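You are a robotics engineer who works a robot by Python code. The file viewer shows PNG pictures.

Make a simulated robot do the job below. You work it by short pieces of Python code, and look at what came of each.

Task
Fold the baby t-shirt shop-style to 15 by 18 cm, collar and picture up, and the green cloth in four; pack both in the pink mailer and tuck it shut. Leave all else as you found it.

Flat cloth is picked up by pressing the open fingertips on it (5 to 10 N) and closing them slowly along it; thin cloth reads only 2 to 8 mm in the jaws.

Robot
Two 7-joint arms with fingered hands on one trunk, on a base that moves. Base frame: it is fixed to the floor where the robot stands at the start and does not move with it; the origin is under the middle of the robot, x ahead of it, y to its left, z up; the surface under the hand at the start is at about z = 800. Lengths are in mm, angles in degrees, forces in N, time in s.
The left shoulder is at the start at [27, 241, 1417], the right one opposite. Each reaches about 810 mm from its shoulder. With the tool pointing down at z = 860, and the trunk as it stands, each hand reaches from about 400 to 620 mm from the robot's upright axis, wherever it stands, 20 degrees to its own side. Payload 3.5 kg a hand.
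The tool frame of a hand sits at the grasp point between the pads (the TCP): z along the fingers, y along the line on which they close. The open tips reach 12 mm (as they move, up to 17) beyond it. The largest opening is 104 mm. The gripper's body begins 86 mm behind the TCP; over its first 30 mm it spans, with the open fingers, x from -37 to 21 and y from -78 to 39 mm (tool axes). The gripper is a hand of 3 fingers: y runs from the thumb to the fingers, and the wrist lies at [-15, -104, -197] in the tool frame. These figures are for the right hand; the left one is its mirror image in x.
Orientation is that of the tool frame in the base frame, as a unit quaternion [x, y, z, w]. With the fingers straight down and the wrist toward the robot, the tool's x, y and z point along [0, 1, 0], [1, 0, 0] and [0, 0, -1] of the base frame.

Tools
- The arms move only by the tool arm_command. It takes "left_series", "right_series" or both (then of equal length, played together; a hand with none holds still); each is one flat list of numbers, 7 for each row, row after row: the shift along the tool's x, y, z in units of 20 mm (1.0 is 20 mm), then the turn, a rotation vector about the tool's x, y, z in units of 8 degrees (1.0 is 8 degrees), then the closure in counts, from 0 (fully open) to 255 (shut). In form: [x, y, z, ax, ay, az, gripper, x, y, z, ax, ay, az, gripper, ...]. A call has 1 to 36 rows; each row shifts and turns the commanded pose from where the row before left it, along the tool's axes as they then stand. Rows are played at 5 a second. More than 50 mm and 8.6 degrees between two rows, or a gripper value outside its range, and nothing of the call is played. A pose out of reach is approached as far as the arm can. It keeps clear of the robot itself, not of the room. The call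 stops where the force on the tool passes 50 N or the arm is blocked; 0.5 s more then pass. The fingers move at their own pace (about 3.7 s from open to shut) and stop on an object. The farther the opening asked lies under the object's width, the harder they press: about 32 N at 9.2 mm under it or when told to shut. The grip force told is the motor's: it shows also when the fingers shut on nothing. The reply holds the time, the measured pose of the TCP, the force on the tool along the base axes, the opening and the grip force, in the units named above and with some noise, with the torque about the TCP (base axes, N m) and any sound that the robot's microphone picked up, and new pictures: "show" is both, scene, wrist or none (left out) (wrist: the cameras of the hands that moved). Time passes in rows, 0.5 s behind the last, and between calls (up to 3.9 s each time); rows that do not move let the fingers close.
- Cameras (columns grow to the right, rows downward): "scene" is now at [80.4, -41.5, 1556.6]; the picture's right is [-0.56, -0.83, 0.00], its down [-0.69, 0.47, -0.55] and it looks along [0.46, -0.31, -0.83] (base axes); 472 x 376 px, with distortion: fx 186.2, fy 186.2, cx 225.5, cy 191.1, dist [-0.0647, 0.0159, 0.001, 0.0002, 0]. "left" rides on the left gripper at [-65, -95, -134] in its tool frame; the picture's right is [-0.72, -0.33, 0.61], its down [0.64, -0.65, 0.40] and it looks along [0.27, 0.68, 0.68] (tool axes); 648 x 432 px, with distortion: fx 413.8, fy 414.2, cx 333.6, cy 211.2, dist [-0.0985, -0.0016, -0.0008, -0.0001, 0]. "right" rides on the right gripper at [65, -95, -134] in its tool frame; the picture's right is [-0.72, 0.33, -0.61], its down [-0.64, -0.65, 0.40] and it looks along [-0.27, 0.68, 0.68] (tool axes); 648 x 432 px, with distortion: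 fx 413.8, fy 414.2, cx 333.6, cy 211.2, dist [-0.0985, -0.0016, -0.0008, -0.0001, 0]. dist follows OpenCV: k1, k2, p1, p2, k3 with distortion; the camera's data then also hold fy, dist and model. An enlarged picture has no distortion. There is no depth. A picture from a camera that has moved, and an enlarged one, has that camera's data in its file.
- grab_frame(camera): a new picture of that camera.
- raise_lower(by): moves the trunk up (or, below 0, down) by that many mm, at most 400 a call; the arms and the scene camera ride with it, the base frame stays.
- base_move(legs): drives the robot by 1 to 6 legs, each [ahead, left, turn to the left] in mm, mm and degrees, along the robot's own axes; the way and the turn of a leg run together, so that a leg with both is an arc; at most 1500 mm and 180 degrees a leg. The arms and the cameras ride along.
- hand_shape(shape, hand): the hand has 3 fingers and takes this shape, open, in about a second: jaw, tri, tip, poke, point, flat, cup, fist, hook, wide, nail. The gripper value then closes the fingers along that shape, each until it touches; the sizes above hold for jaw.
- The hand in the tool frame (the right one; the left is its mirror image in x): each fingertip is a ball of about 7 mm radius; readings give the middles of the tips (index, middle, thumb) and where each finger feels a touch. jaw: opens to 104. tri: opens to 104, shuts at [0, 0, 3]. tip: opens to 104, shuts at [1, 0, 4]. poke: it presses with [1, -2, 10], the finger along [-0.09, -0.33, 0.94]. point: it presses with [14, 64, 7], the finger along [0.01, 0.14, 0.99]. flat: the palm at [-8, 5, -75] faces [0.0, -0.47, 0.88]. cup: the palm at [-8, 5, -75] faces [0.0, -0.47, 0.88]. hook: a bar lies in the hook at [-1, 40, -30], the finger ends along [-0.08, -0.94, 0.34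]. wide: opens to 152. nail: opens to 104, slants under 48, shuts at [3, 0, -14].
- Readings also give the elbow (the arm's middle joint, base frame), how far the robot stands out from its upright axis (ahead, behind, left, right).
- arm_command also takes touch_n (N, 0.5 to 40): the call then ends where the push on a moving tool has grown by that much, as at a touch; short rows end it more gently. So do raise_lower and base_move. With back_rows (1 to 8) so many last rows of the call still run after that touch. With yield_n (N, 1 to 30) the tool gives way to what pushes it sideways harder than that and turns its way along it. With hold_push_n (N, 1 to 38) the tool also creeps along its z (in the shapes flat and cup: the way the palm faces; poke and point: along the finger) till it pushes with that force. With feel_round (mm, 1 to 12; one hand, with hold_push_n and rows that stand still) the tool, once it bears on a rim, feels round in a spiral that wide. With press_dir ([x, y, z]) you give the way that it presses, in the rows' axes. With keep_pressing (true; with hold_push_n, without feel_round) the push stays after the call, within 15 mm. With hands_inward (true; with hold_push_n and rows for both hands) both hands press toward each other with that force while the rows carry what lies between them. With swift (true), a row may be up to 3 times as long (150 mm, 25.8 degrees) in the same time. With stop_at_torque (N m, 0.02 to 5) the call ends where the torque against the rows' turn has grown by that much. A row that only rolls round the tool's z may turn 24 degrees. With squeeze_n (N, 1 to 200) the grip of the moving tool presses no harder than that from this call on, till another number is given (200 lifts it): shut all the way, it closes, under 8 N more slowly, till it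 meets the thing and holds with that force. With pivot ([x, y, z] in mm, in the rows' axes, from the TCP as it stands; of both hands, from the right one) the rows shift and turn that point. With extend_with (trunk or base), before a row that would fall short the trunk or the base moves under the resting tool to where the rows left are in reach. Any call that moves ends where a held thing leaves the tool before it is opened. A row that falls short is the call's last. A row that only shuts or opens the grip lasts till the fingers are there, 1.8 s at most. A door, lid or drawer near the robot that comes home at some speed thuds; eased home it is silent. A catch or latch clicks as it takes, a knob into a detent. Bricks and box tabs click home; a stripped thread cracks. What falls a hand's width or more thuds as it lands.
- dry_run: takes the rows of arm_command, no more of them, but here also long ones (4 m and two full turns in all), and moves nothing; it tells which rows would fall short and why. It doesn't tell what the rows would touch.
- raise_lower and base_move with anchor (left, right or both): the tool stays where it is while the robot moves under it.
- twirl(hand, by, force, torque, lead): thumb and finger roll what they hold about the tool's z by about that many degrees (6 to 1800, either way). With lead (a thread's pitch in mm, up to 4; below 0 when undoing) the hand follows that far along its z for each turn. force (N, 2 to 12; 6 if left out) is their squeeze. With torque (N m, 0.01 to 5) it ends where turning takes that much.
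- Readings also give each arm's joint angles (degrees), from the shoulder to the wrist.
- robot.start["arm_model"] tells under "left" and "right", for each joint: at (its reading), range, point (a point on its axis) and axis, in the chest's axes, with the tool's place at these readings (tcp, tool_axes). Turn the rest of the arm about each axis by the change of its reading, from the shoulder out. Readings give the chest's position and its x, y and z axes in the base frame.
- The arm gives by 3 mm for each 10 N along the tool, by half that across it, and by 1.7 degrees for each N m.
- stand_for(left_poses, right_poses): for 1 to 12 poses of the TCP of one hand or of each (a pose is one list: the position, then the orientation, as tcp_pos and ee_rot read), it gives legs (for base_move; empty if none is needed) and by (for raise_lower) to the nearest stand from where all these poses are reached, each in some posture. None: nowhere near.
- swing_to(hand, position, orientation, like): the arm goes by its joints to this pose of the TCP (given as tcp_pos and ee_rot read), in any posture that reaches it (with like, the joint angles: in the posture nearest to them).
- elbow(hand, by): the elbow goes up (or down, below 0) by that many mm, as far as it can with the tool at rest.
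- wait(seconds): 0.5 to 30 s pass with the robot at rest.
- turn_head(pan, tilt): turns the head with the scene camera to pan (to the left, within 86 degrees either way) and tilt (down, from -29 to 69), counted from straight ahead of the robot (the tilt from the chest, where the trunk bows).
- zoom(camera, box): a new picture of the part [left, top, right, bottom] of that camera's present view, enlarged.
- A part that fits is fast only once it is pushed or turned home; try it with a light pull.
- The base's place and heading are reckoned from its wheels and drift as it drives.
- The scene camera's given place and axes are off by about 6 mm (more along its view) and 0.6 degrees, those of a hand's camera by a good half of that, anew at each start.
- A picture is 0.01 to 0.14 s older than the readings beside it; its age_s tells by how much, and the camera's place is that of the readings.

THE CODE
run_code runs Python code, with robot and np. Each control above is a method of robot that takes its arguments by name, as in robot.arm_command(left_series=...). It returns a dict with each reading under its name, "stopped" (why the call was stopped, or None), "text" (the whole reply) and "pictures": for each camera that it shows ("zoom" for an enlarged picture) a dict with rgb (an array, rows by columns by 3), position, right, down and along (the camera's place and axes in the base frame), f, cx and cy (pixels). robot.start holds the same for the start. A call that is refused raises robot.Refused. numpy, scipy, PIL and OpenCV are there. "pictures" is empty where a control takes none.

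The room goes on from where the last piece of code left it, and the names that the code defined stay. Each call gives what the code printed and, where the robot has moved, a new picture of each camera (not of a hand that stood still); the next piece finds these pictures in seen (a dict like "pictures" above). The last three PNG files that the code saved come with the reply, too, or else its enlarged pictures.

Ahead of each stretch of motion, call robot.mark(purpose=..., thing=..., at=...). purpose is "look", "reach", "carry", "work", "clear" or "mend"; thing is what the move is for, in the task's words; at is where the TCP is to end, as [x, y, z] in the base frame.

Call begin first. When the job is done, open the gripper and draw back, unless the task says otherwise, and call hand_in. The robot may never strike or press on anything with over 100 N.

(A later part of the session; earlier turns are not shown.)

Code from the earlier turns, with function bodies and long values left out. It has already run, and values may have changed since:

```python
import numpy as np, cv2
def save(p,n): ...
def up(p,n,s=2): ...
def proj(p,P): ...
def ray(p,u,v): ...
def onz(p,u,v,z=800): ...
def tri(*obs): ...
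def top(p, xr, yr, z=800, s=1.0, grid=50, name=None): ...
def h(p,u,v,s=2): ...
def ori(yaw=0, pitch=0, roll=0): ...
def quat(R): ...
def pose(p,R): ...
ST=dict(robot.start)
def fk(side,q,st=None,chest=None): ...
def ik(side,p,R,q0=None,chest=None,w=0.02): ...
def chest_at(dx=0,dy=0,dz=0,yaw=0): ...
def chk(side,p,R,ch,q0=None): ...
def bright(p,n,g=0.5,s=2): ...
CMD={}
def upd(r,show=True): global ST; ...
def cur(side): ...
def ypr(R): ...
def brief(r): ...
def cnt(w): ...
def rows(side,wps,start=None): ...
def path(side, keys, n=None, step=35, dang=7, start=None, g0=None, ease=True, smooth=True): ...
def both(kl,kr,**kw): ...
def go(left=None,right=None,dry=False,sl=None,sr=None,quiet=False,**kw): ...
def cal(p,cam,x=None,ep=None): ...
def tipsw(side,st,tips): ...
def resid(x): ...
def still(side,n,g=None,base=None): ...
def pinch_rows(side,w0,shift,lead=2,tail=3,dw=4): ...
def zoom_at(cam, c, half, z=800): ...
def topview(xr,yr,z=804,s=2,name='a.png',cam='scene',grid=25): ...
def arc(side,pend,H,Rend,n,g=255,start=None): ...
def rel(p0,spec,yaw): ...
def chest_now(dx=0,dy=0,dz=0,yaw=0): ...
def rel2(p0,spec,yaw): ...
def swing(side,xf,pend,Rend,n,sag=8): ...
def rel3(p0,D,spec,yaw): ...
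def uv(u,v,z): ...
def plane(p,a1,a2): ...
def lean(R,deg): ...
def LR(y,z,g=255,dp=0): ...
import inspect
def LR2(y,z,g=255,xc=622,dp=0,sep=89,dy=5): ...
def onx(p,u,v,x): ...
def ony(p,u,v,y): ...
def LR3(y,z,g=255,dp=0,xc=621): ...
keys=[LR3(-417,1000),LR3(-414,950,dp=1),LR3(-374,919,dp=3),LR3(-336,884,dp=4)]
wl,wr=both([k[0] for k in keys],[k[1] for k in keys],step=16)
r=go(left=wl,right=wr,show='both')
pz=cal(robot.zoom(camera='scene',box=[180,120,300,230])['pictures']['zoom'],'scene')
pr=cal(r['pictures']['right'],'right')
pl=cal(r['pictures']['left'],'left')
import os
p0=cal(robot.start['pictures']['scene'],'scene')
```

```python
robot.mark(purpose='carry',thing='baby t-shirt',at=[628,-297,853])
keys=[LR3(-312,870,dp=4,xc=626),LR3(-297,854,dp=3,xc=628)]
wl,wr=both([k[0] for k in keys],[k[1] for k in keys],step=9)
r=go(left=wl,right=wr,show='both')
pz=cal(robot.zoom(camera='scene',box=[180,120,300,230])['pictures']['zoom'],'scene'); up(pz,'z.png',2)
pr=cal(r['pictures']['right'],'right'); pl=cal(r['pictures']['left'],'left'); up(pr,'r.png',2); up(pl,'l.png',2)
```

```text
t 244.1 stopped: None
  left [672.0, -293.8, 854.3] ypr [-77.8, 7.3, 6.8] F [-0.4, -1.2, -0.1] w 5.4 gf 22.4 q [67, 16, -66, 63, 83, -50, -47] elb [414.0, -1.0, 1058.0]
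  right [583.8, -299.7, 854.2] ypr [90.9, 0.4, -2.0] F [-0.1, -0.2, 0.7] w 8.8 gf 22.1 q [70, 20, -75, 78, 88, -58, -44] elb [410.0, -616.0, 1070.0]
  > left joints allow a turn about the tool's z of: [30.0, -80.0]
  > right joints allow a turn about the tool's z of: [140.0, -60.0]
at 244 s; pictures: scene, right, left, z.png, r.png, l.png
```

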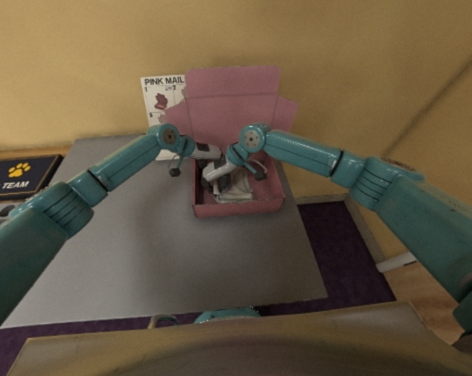

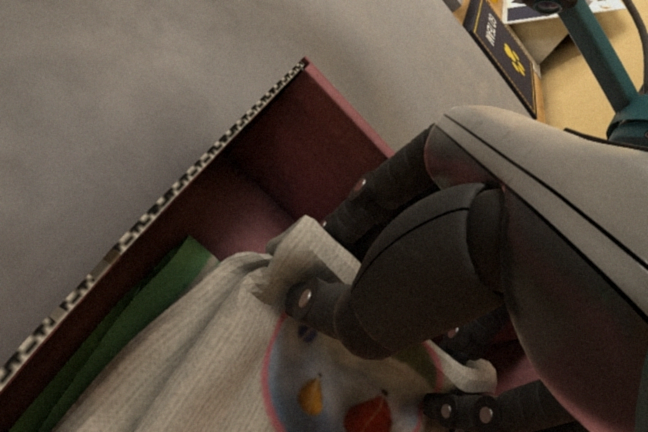

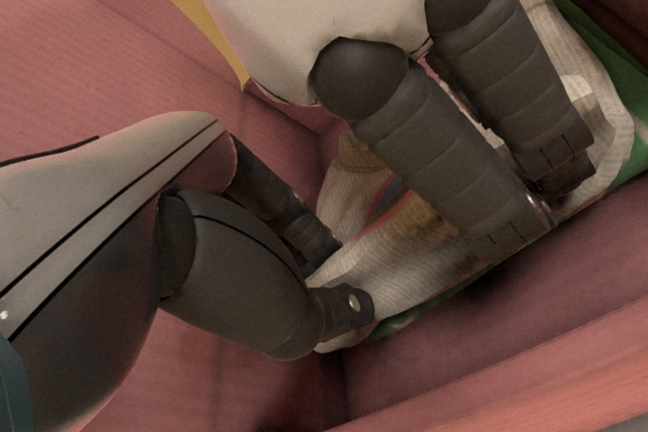

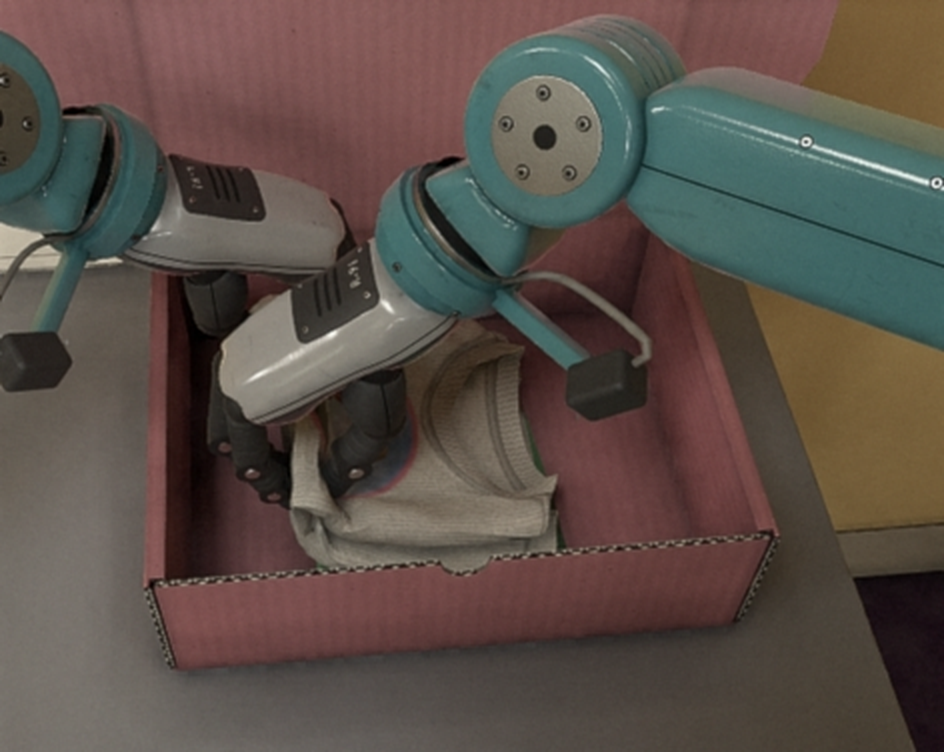

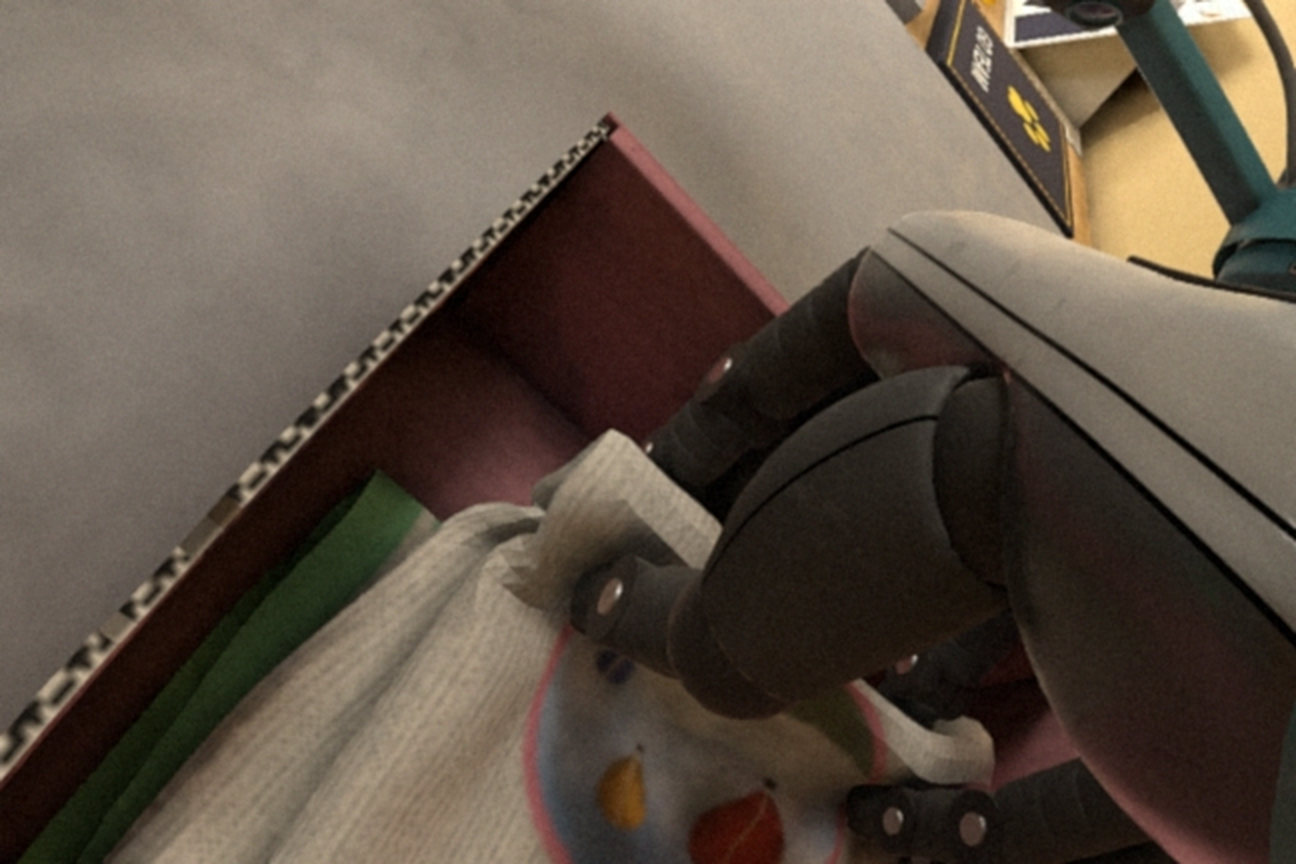

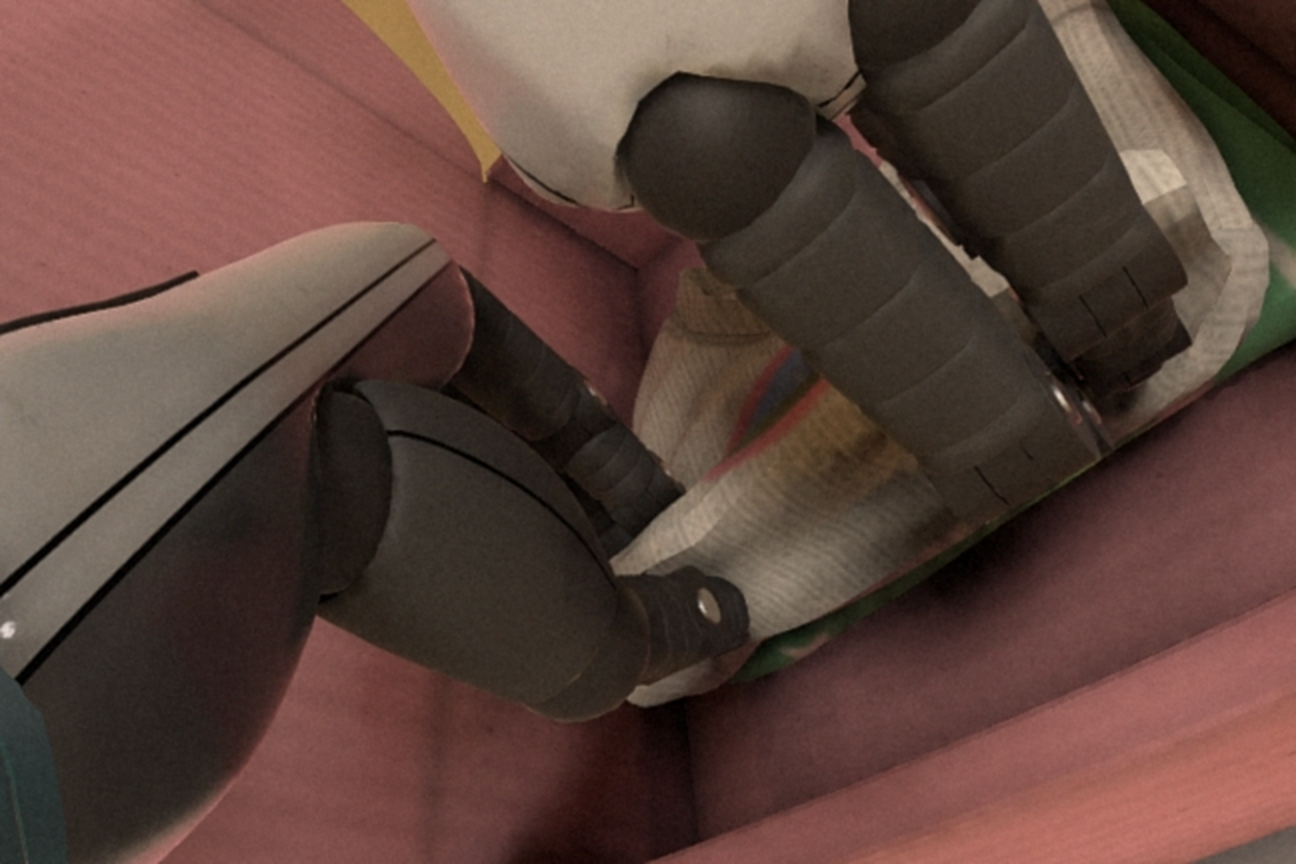

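```python
robot.mark(purpose='clear',thing='baby t-shirt',at=[625,-275,935])
g=cnt(24)
pl0,Rl0=CMD['left']; pr0,Rr0=CMD['right']
Rl1=lean(ori(-77,0),7)
wl=[(pl0,Rl0,g)]*2+path('left',[(pl0+[0,5,7],Rl1,g),(pl0+[0,13,20],Rl1,g),(pl0+[0,22,38],Rl1,g),(pl0+[-6,28,85],Rl1,g)],n=9,start=(pl0,Rl0),g0=g)
wr=[(pr0,Rr0,g)]*2+path('right',[(pr0+[0,10,4],Rr0,g),(pr0+[0,21,15],Rr0,g),(pr0+[0,28,34],Rr0,g),(pr0+[-6,28,85],Rr0,g)],n=9,start=(pr0,Rr0),g0=g)
for a,b in zip(wl,wr): print(a[0].round(0),b[0].round(0))
go(left=wl,right=wr,dry=True)
r=go(left=wl,right=wr,show='both')
pz=cal(robot.zoom(camera='scene',box=[180,120,300,230])['pictures']['zoom'],'scene'); up(pz,'z.png',2)
pr=cal(r['pictures']['right'],'right'); pl=cal(r['pictures']['left'],'left'); up(pr,'r.png',2); up(pl,'l.png',2)
```

```text
[ 673. -294.  854.] [ 584. -300.  854.]
[ 673. -294.  854.] [ 584. -300.  854.]
[ 673. -294.  855.] [ 584. -292.  857.]
[ 673. -292.  858.] [ 584. -284.  862.]
[ 673. -288.  863.] [ 584. -277.  872.]
[ 673. -280.  877.] [ 584. -272.  884.]
[ 673. -273.  891.] [ 583. -272.  897.]
[ 672. -270.  905.] [ 582. -272.  909.]
[ 670. -268.  918.] [ 581. -272.  921.]
[ 668. -267.  930.] [ 579. -272.  931.]
[ 667. -266.  939.] [ 578. -272.  939.]
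every row is in reach
left fingertips at the last pose, as now bent (base frame): [[669.0, -275.0, 935.0], [679.0, -273.0, 937.0], [666.0, -257.0, 937.0]]
right fingertips at the last pose, as now bent (base frame): [[572.0, -260.0, 935.0], [587.0, -261.0, 937.0], [577.0, -279.0, 938.0]]
t 247.0 stopped: None
  left [667.4, -266.8, 939.3] ypr [-77.4, 2.0, 6.8] F [0.6, -0.4, -0.3] w 24.3 gf 0.0 q [76, 21, -66, 74, 81, -62, -35] elb [427.0, 24.0, 1102.0]
  right [576.7, -271.5, 938.9] ypr [90.9, 1.1, -2.1] F [-0.2, -0.1, 0.1] w 23.8 gf 0.1 q [78, 18, -74, 84, 89, -64, -34] elb [428.0, -609.0, 1108.0]
  > left joints allow a turn about the tool's z of: [40.0, -80.0]
  > right joints allow a turn about the tool's z of: [140.0, -70.0]
at 247 s; pictures: scene, right, left, z.png, r.png, l.png
```

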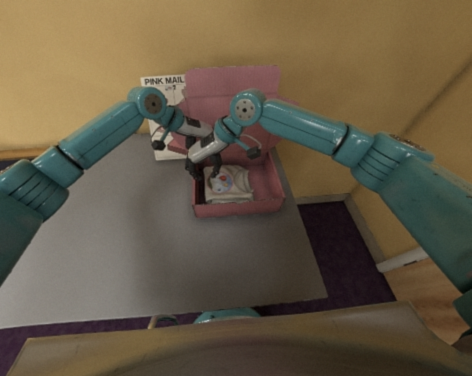

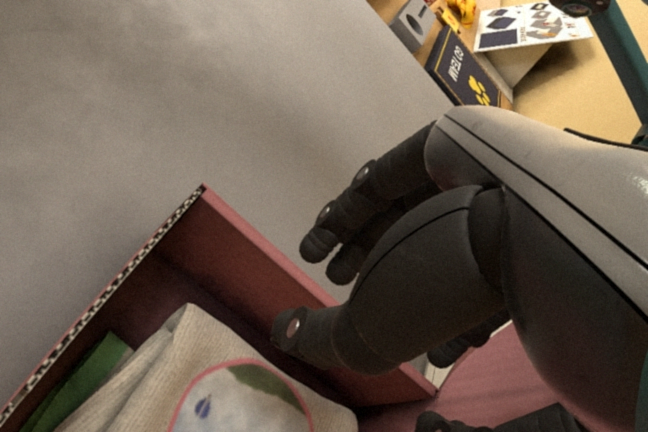

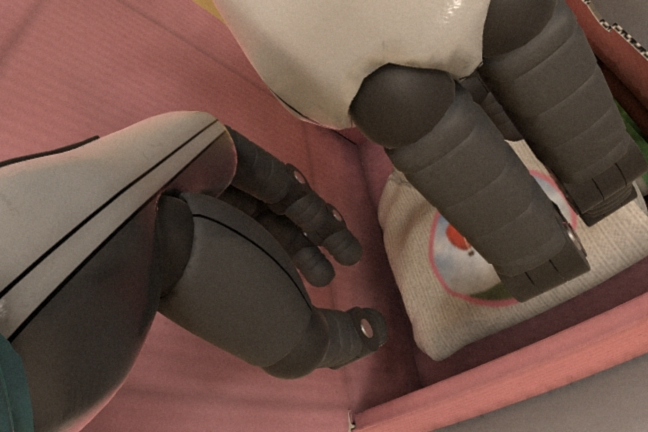

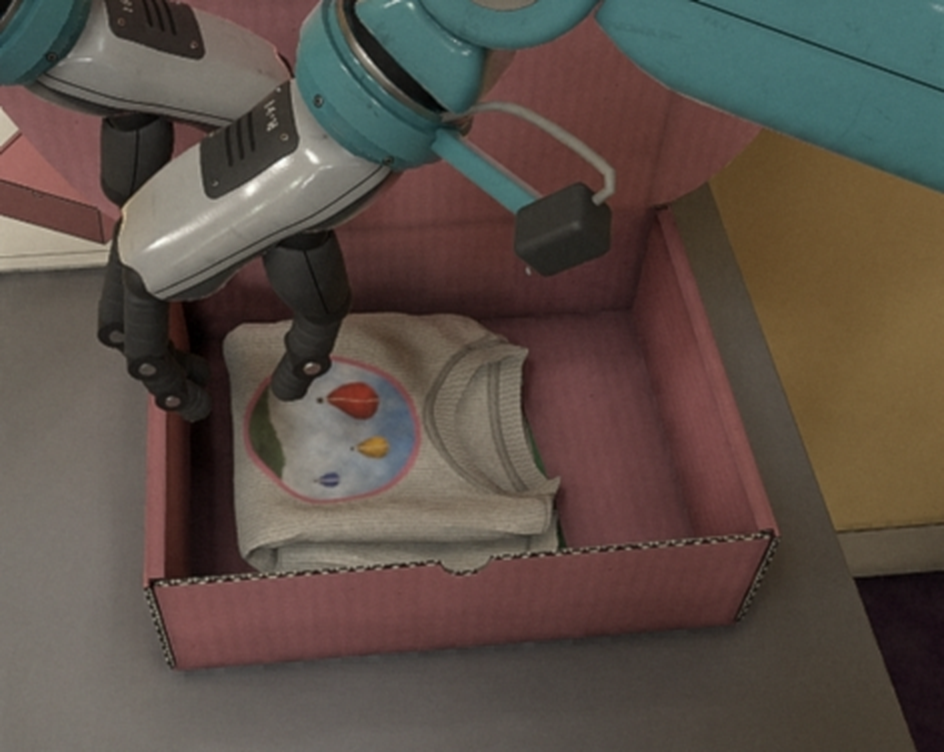

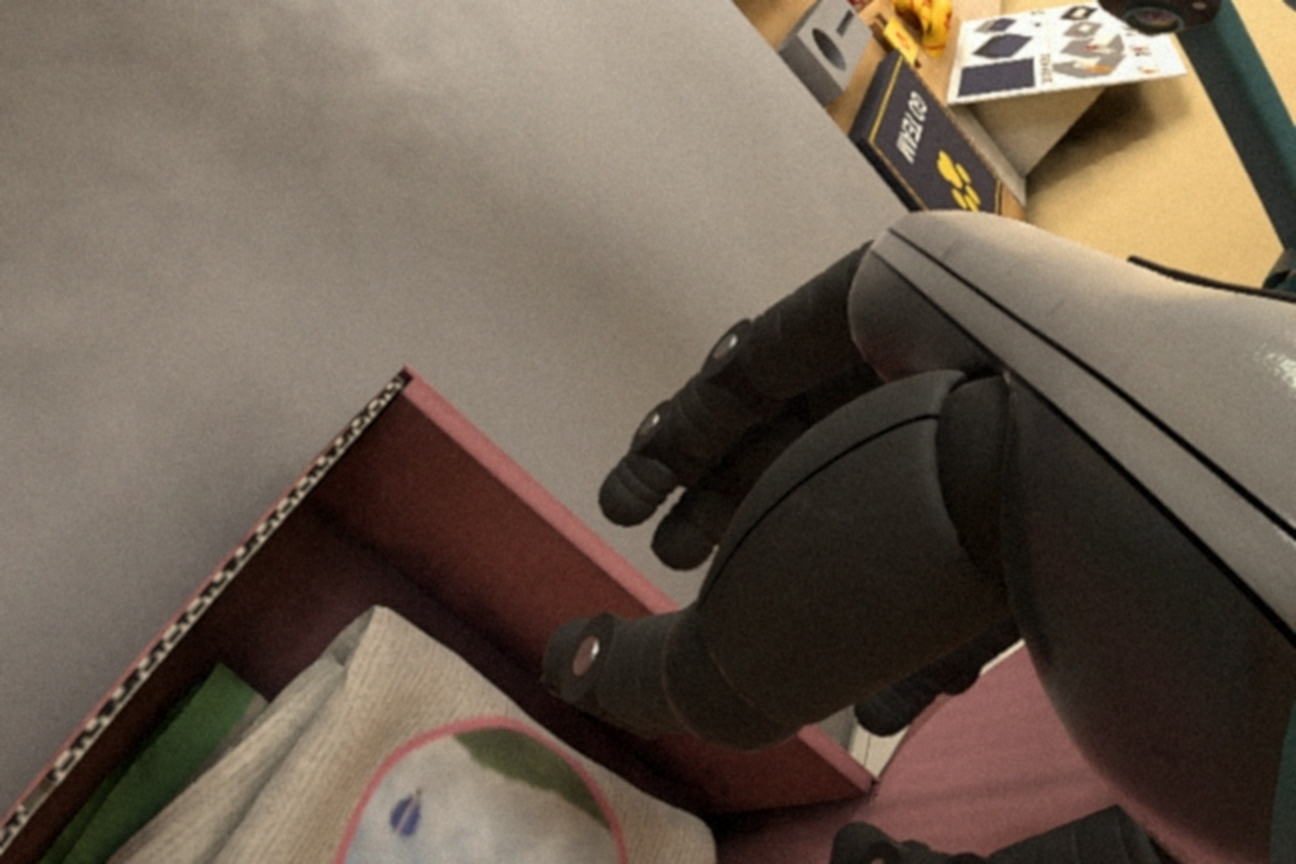

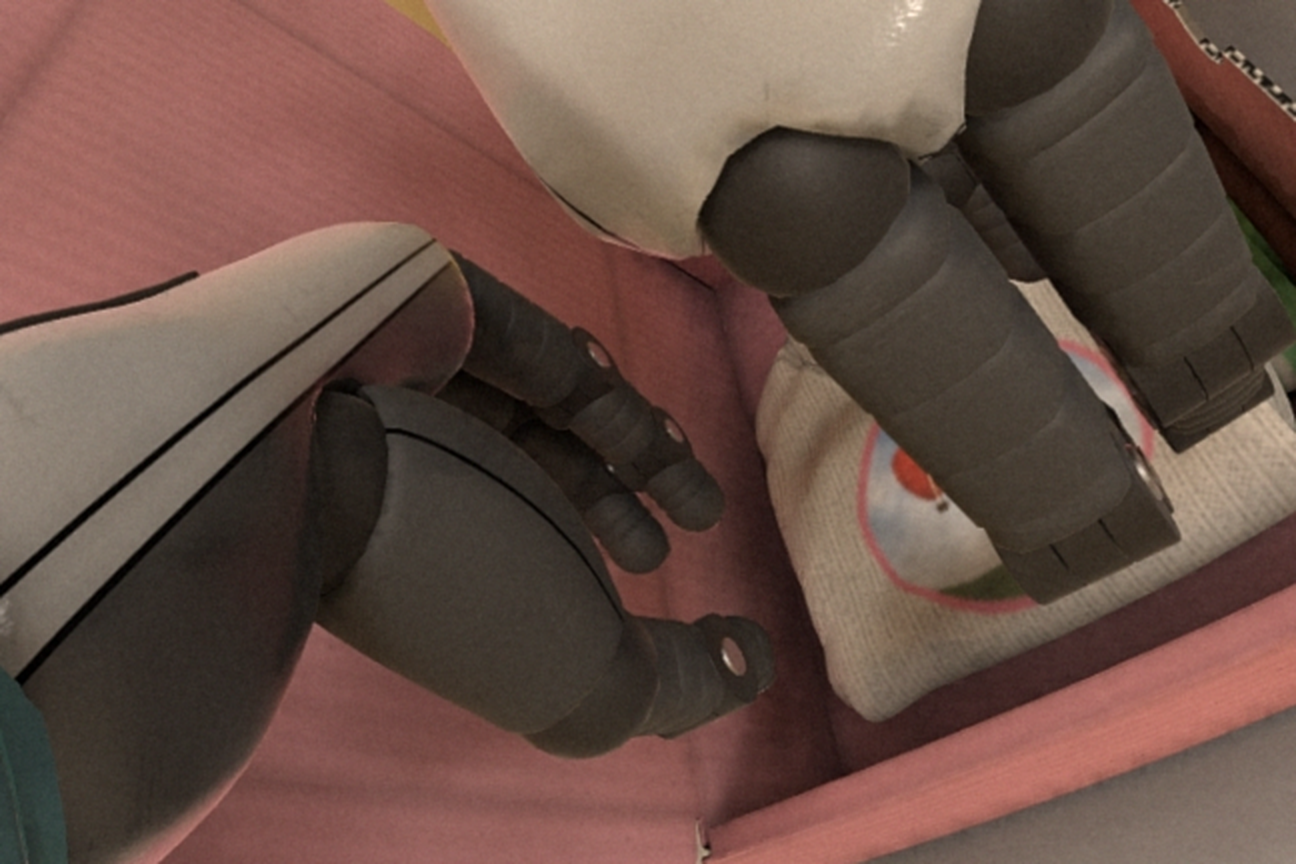

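```python
print('fold near corner',tri(h(pz,245,553),h(pr,380,607)))
print('fold far corner',tri(h(pz,226,335),h(pl,875,720)), tri(h(pz,226,335),h(pr,712,830)))
print('blue balloon',tri(h(pz,330,480),h(pr,406,815)))
print('red balloon basket',tri(h(pz,321,401),h(pl,942,504)))
pz2=cal(robot.zoom(camera='scene',box=[198,152,268,210])['pictures']['zoom'],'scene')
top(pz2,(500,745),(-500,-215),z=836,s=3.3,grid=25,name='a.png')
up(pz2,'z.png',2)
top(pr,(500,745),(-500,-215),z=820,s=3.3,grid=25,name='b.png')
```

```text
fold near corner (array([ 558.1, -262.7,  834. ]), array([0.6, 0.6]))
fold far corner (array([ 691.4, -256.3,  840.8]), array([2.9, 2.9])) (array([ 699.1, -257.4,  836.7]), array([0.6, 0.6]))
blue balloon (array([ 597.7, -307. ,  833.3]), array([0.2, 0.2]))
red balloon basket (array([ 645. , -306.3,  839.2]), array([0.4, 0.4]))
at 247 s; pictures: a.png, z.png, b.png
```

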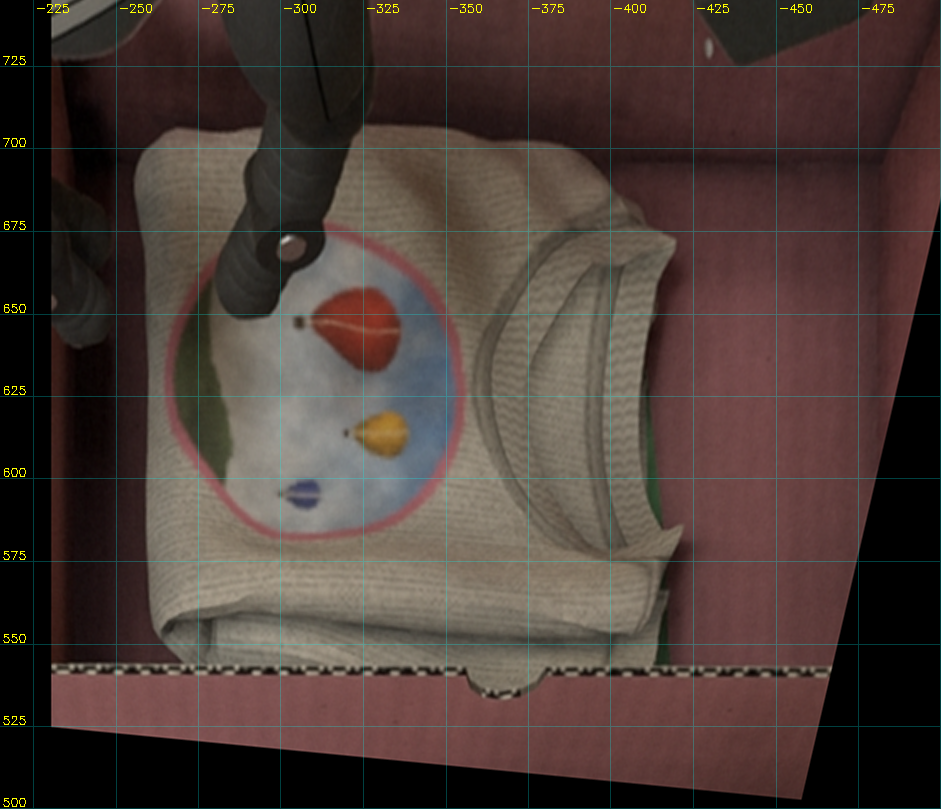

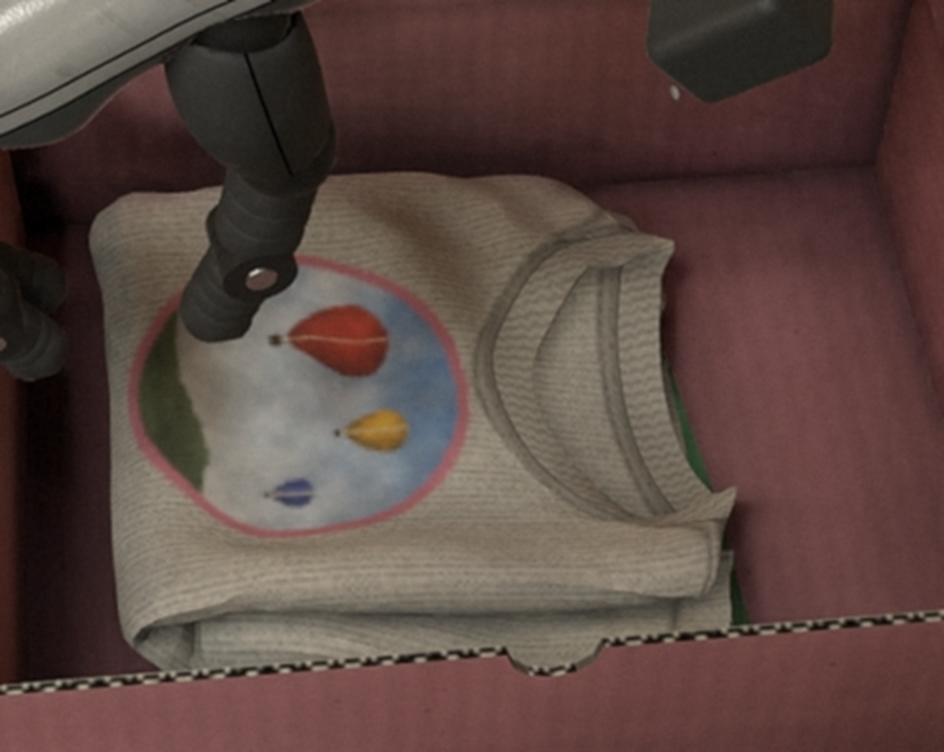

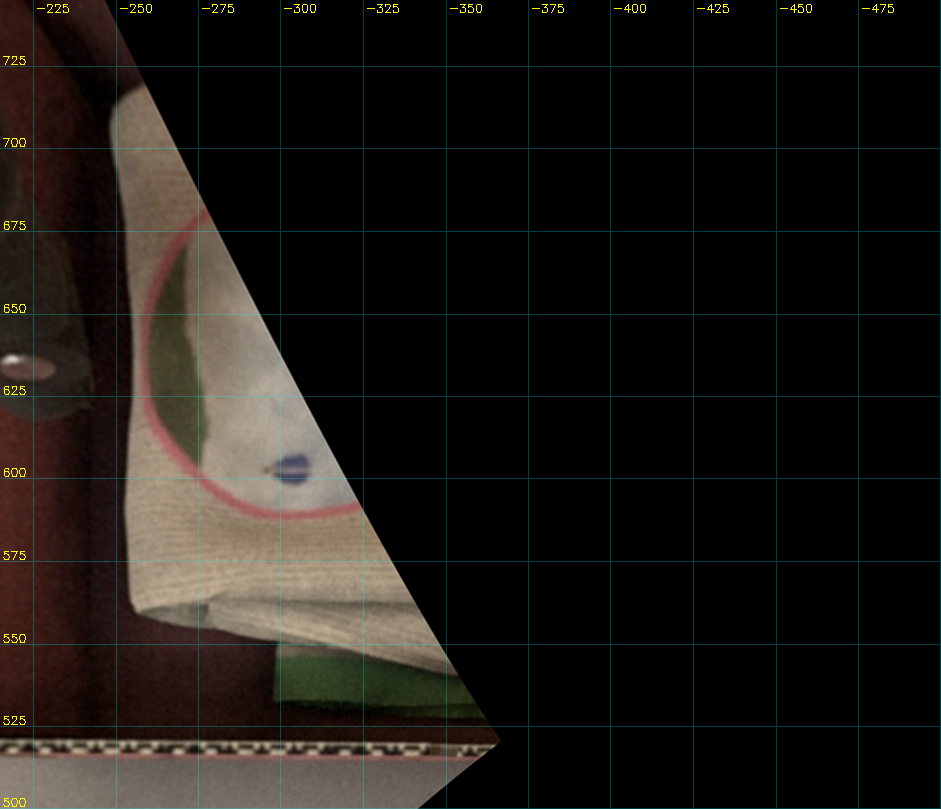

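```python
Pn=np.array([612,-440,935.]); Rn=lean(ori(90,8),3)
wr=path('right',[(np.array([585,-350,945.]),lean(ori(90,4),3),cnt(30)),(Pn,Rn,cnt(36))],step=32)
print(len(wr)); go(right=wr,dry=True); print(chk('right',Pn,Rn,chest_now(),q0=ST['right_joint angles']))
robot.mark(purpose='reach',thing='baby t-shirt',at=Pn.tolist())
r=go(right=wr,show='both')
pr=cal(r['pictures']['right'],'right'); up(pr,'r.png',2)
top(pr,(500,745),(-500,-215),z=820,s=3.3,grid=25,name='b.png')
pl=cal(robot.grab_frame(camera='left')['pictures']['left'],'left'); up(pl,'l.png',2)
```

```text
7
every row is in reach
right fingertips at the last pose, as now bent (base frame): [[607.0, -420.0, 933.0], [624.0, -420.0, 934.0], [613.0, -459.0, 929.0]]
right [ 612. -440.  935.] q=[71.0, 39.0, -62.0, 81.0, 104.0, -69.0, -61.0] err=0.0,0.0 elbow=[375.0, -710.0, 1096.0] wrist=[617.0, -571.0, 1116.0]
t 249.0 stopped: None
  left [667.4, -266.2, 938.9] ypr [-77.3, 1.6, 6.9] F [0.2, -0.7, -0.5] w 24.3 gf 0.1 q [76, 21, -66, 74, 81, -63, -35] elb [427.0, 24.0, 1102.0]
  right [612.1, -440.5, 934.8] ypr [90.5, 8.1, -3.3] F [-0.7, -0.3, 0.1] w 34.4 gf 0.1 q [71, 39, -63, 81, 105, -68, -61] elb [375.0, -712.0, 1098.0]
  > right joints allow a turn about the tool's z of: [210.0, -120.0]
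at 249 s; pictures: scene, right, r.png, b.png, l.png
```

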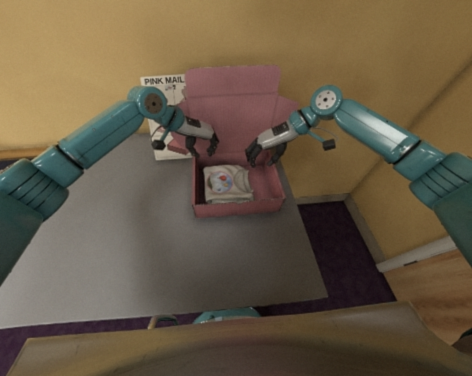

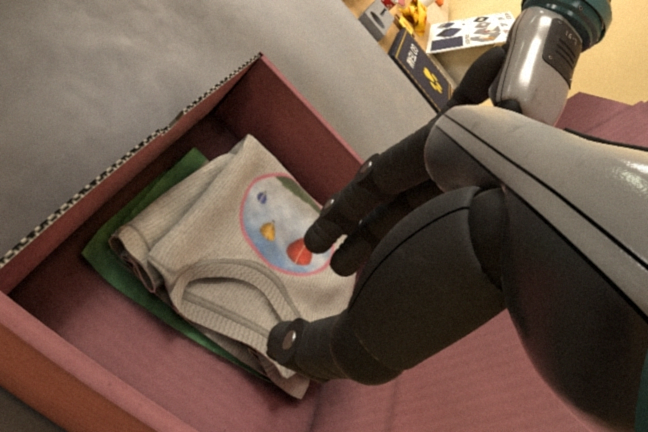

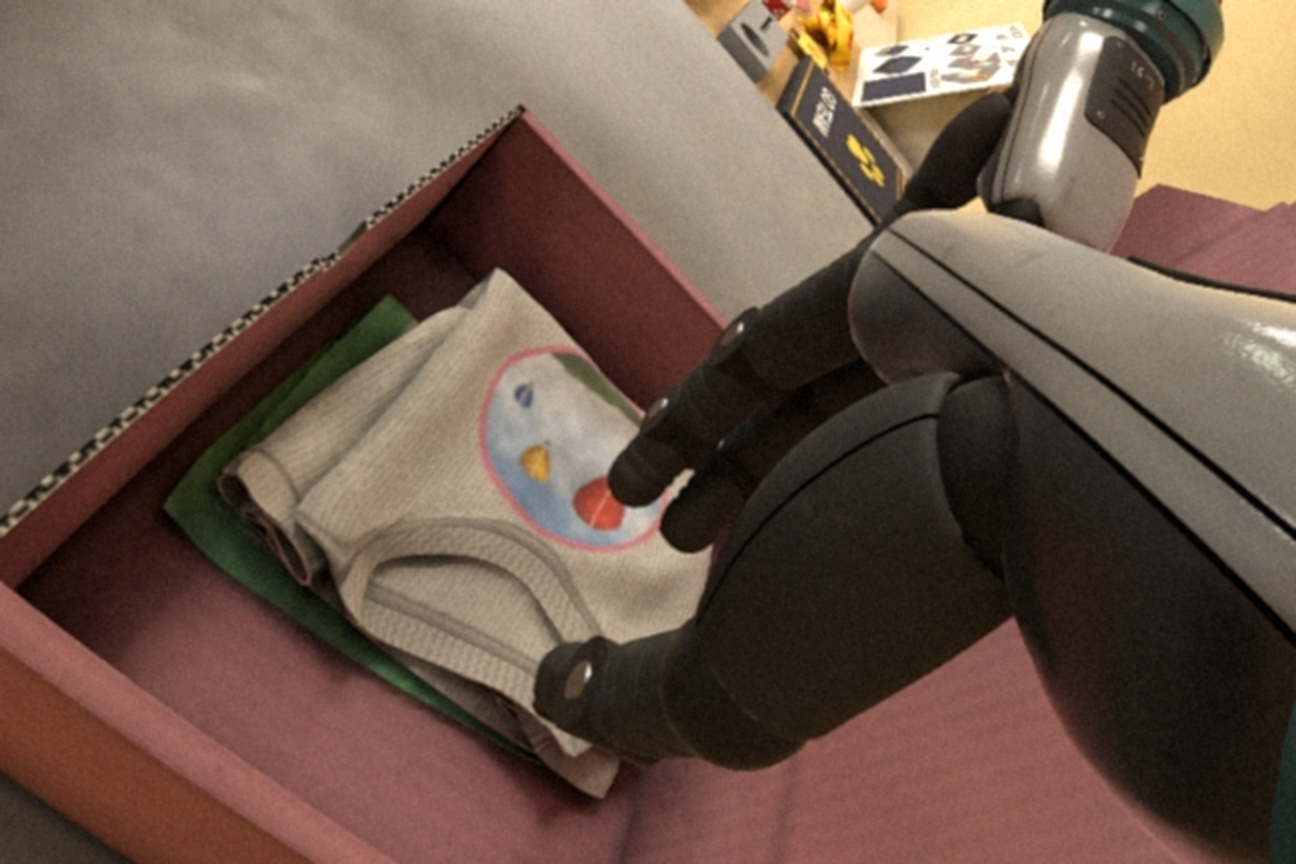

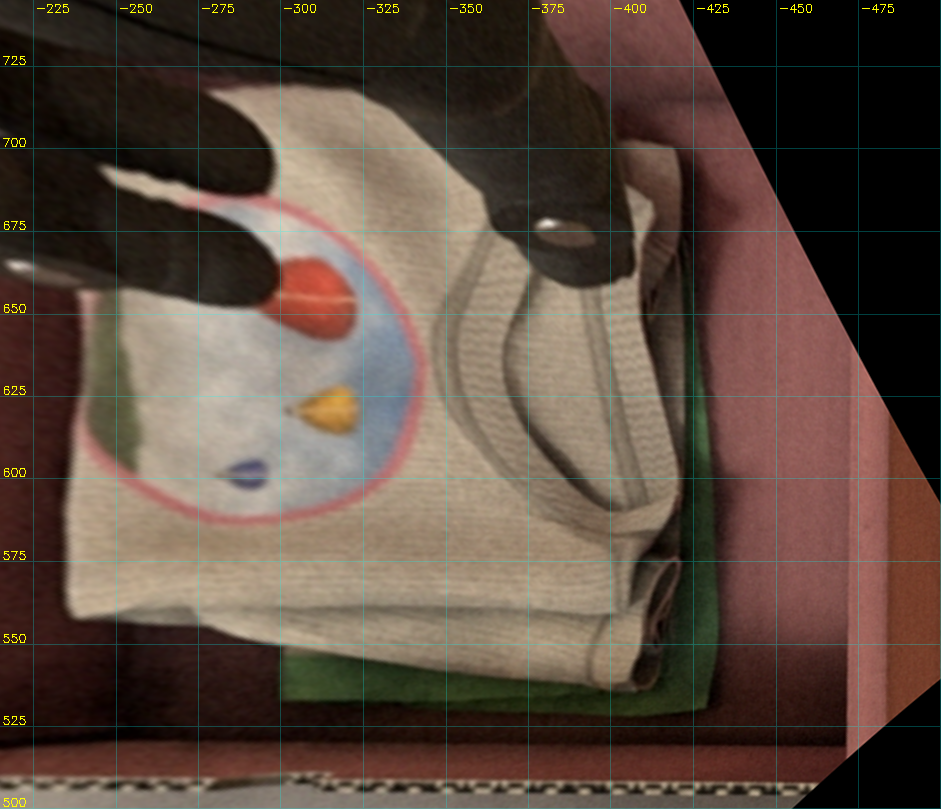

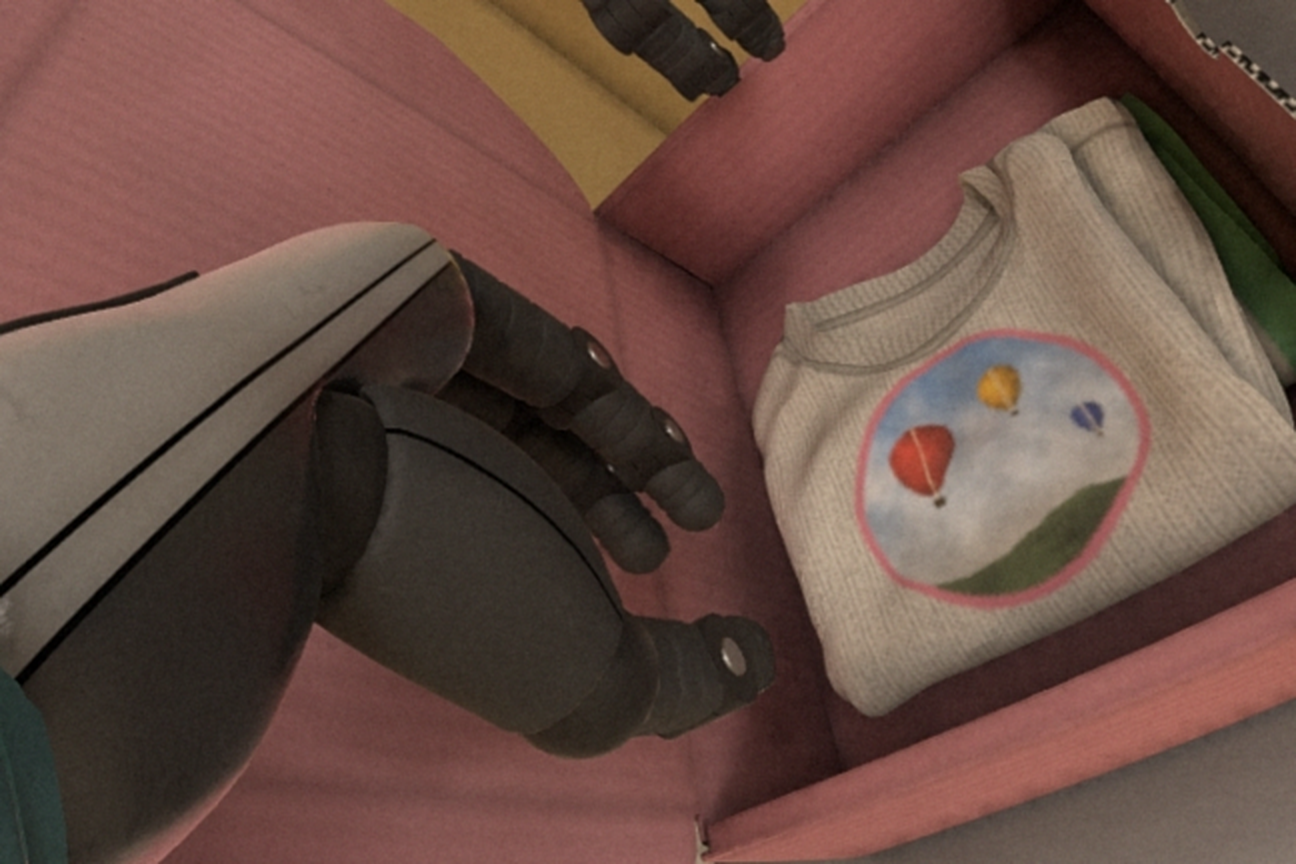

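```python
zr=cal(robot.zoom(camera='right',box=[60,130,260,330])['pictures']['zoom'],'right')
zl=cal(robot.zoom(camera='left',box=[450,10,648,200])['pictures']['zoom'],'left')
zs=cal(robot.zoom(camera='scene',box=[198,152,268,210])['pictures']['zoom'],'scene')
print(zr['rgb'].shape,zl['rgb'].shape)
up(zr,'r.png',2); up(zl,'l.png',2); up(zs,'z.png',2)
```

```text
(436, 648, 3) (436, 648, 3)
at 249 s; pictures: r.png, l.png, z.png
```

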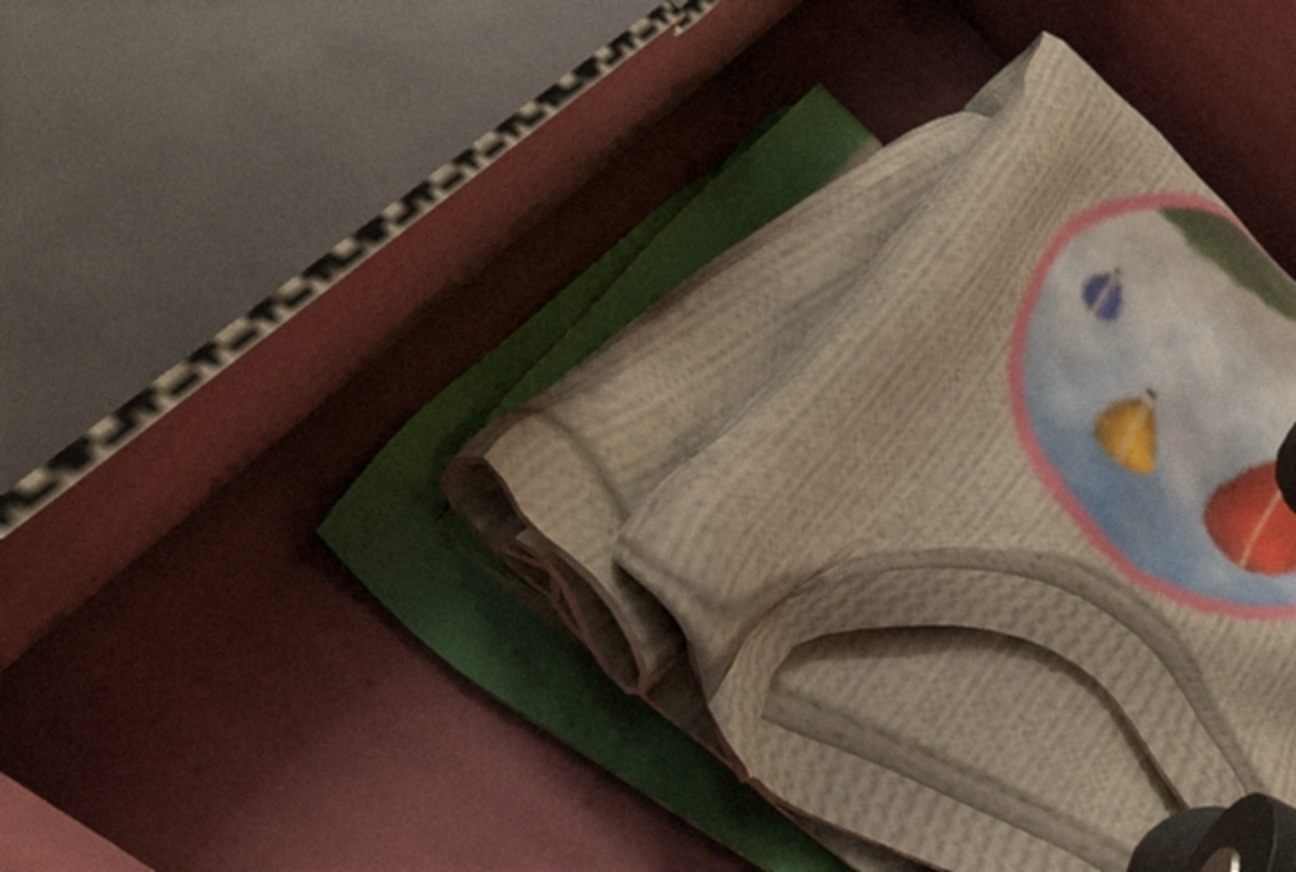

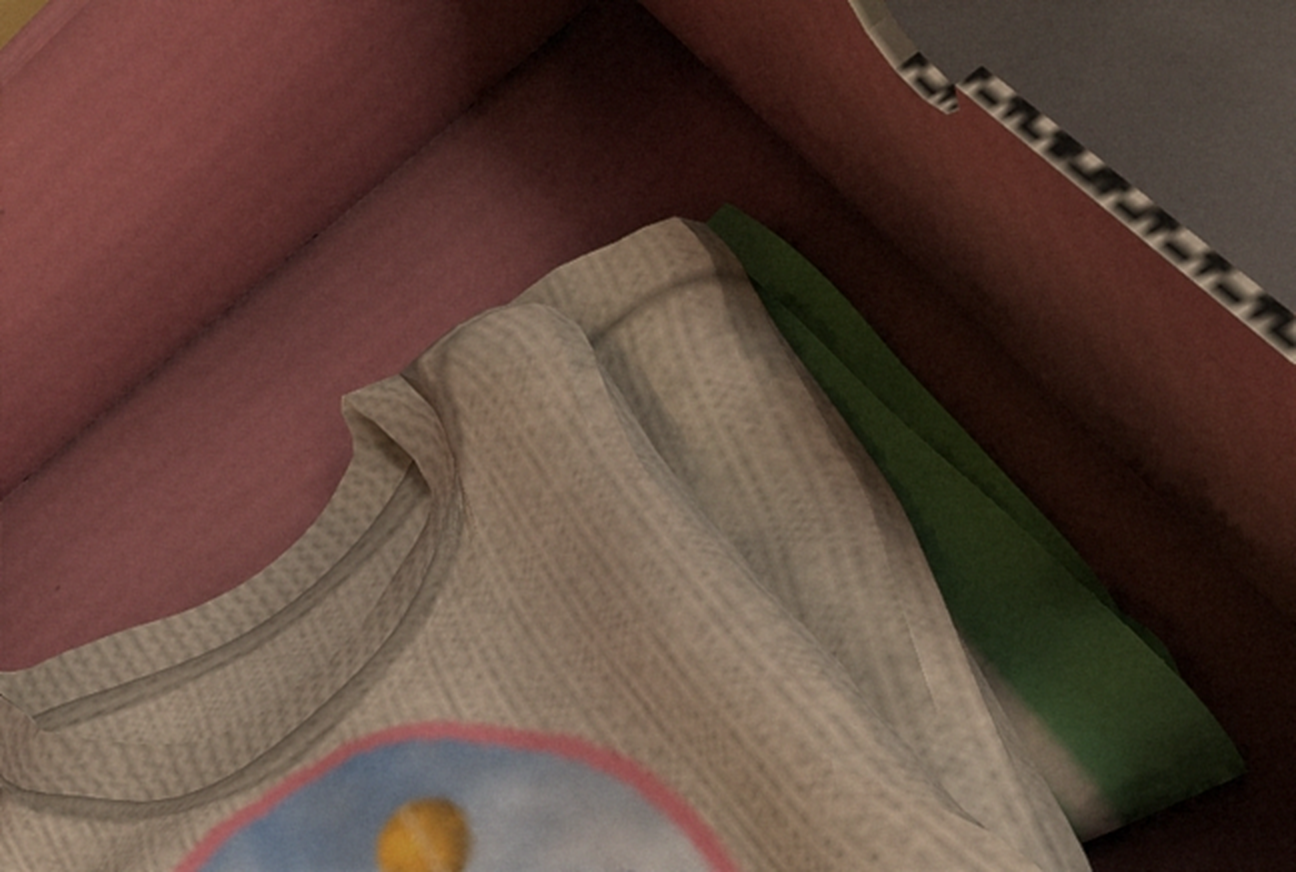

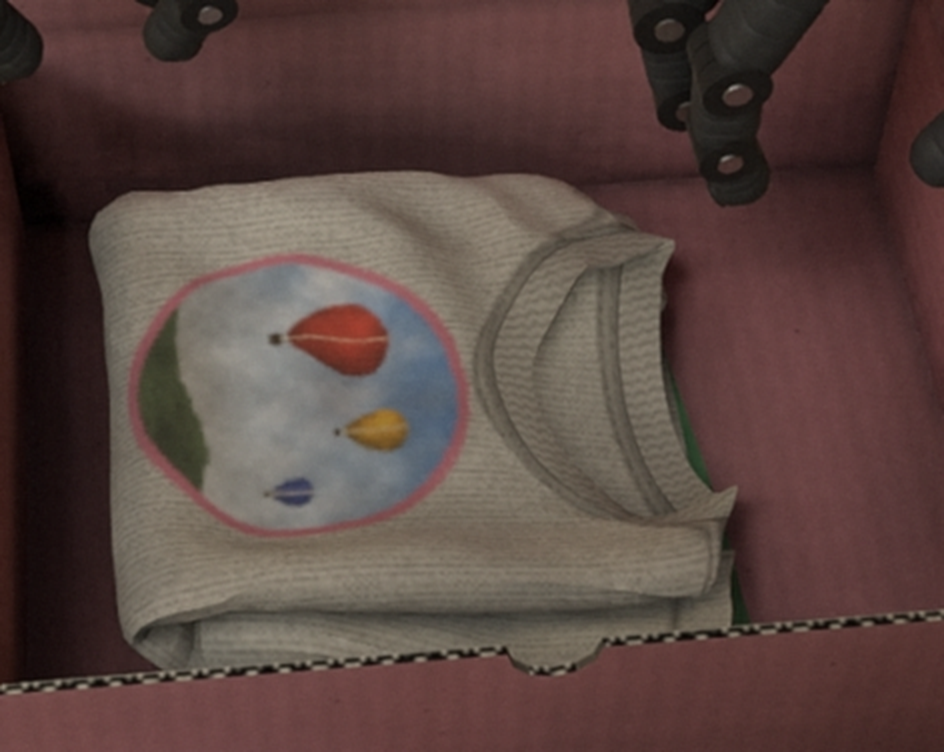

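```python
print('tube top end',tri(h(zr,484,458),h(zl,676,217)))
print('tube side end',tri(h(zr,443,482),h(zl,706,224)))
print('seam on tube',tri(h(zr,540,412),h(zl,718,276)))
print('green corner',tri(h(zr,319,531),h(zl,728,205)))
print('green fold corner',tri(h(zr,820,86),h(zl,1246,770)))
print('shoulder',tri(h(zr,620,545),h(zl,545,306)),tri(h(zr,620,545),h(zs,708,595)))
print('collar near tip',tri(h(zr,748,780),h(zl,343,397),h(zs,736,488)))
print('collar far tip',tri(h(pl,788,305),h(zs,675,242),h(pr,572,757)))
print('hem flap edge',tri(h(zr,638,692),h(zs,733,552)))
for z in (808,815,822): print('far hem corner',z,onz(*h(pr,602,797),z).round(0))
print('rim inner', [onz(*h(zr,u,v),882).round(1) for u,v in ((0,540),(330,285),(670,30))],[onz(*h(zl,u,v),882).round(1) for u,v in ((960,90),(1295,365))])
print('floor line',[onz(*h(zr,u,v),803).round(1) for u,v in ((0,672),(400,345))],[onz(*h(zl,u,v),803).round(1) for u,v in ((640,0),(850,200))])
print('right wall floor line',[onz(*h(zl,u,v),803).round(1) for u,v in ((0,500),(590,5))])
print('far edge of top half', [onz(*h(pl,u,v),836).round(0) for u,v in ((755,420),(790,555),(830,680))],[onz(*h(zs,u,v),836).round(0) for u,v in ((130,192),(400,171),(540,177))])
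```

```text
tube top end (array([ 538. , -410.8,  828.7]), array([1.2, 1.2]))
tube side end (array([ 535.6, -412.6,  821.3]), array([2., 2.]))
seam on tube (array([ 538.9, -397.8,  826.1]), array([1.2, 1.2]))
green corner (array([ 529.3, -423. ,  810.7]), array([1.2, 1.2]))
green fold corner (array([ 532.7, -293.9,  814.5]), array([1., 1.]))
shoulder (array([ 559.2, -410.4,  831.1]), array([1., 1.])) (array([ 559.3, -409.8,  828.5]), array([1.4, 1.4]))
collar near tip (array([ 592.4, -425. ,  827.6]), array([2. , 1.6, 1.4]))
collar far tip (array([ 674.2, -421.2,  833.6]), array([0.6, 0.7, 0.8]))
hem flap edge (array([ 575.7, -420.8,  821. ]), array([0.2, 0.2]))
far hem corner 808 [ 708. -412.  808.]
far hem corner 815 [ 703. -416.  815.]
far hem corner 822 [ 699. -420.  822.]
rim inner [array([ 518., -479.,  882.]), array([ 518.2, -440.1,  882. ]), array([ 519.3, -379.5,  882. ])] [array([ 516.7, -348.7,  882. ]), array([ 517.1, -296.7,  882. ])]
floor line [array([ 517. , -456.5,  803. ]), array([ 518.5, -387.7,  803. ])] [array([ 514.3, -486.2,  803. ]), array([ 514.9, -414.9,  803. ])]
right wall floor line [array([ 667.2, -494.9,  803. ]), array([ 520.1, -494.5,  803. ])]
far edge of top half [array([ 703., -379.,  836.]), array([ 704., -319.,  836.]), array([ 703., -272.,  836.])] [array([ 706., -268.,  836.]), array([ 707., -346.,  836.]), array([ 700., -385.,  836.])]
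at 249 s; pictures: none, as the robot has not moved
```

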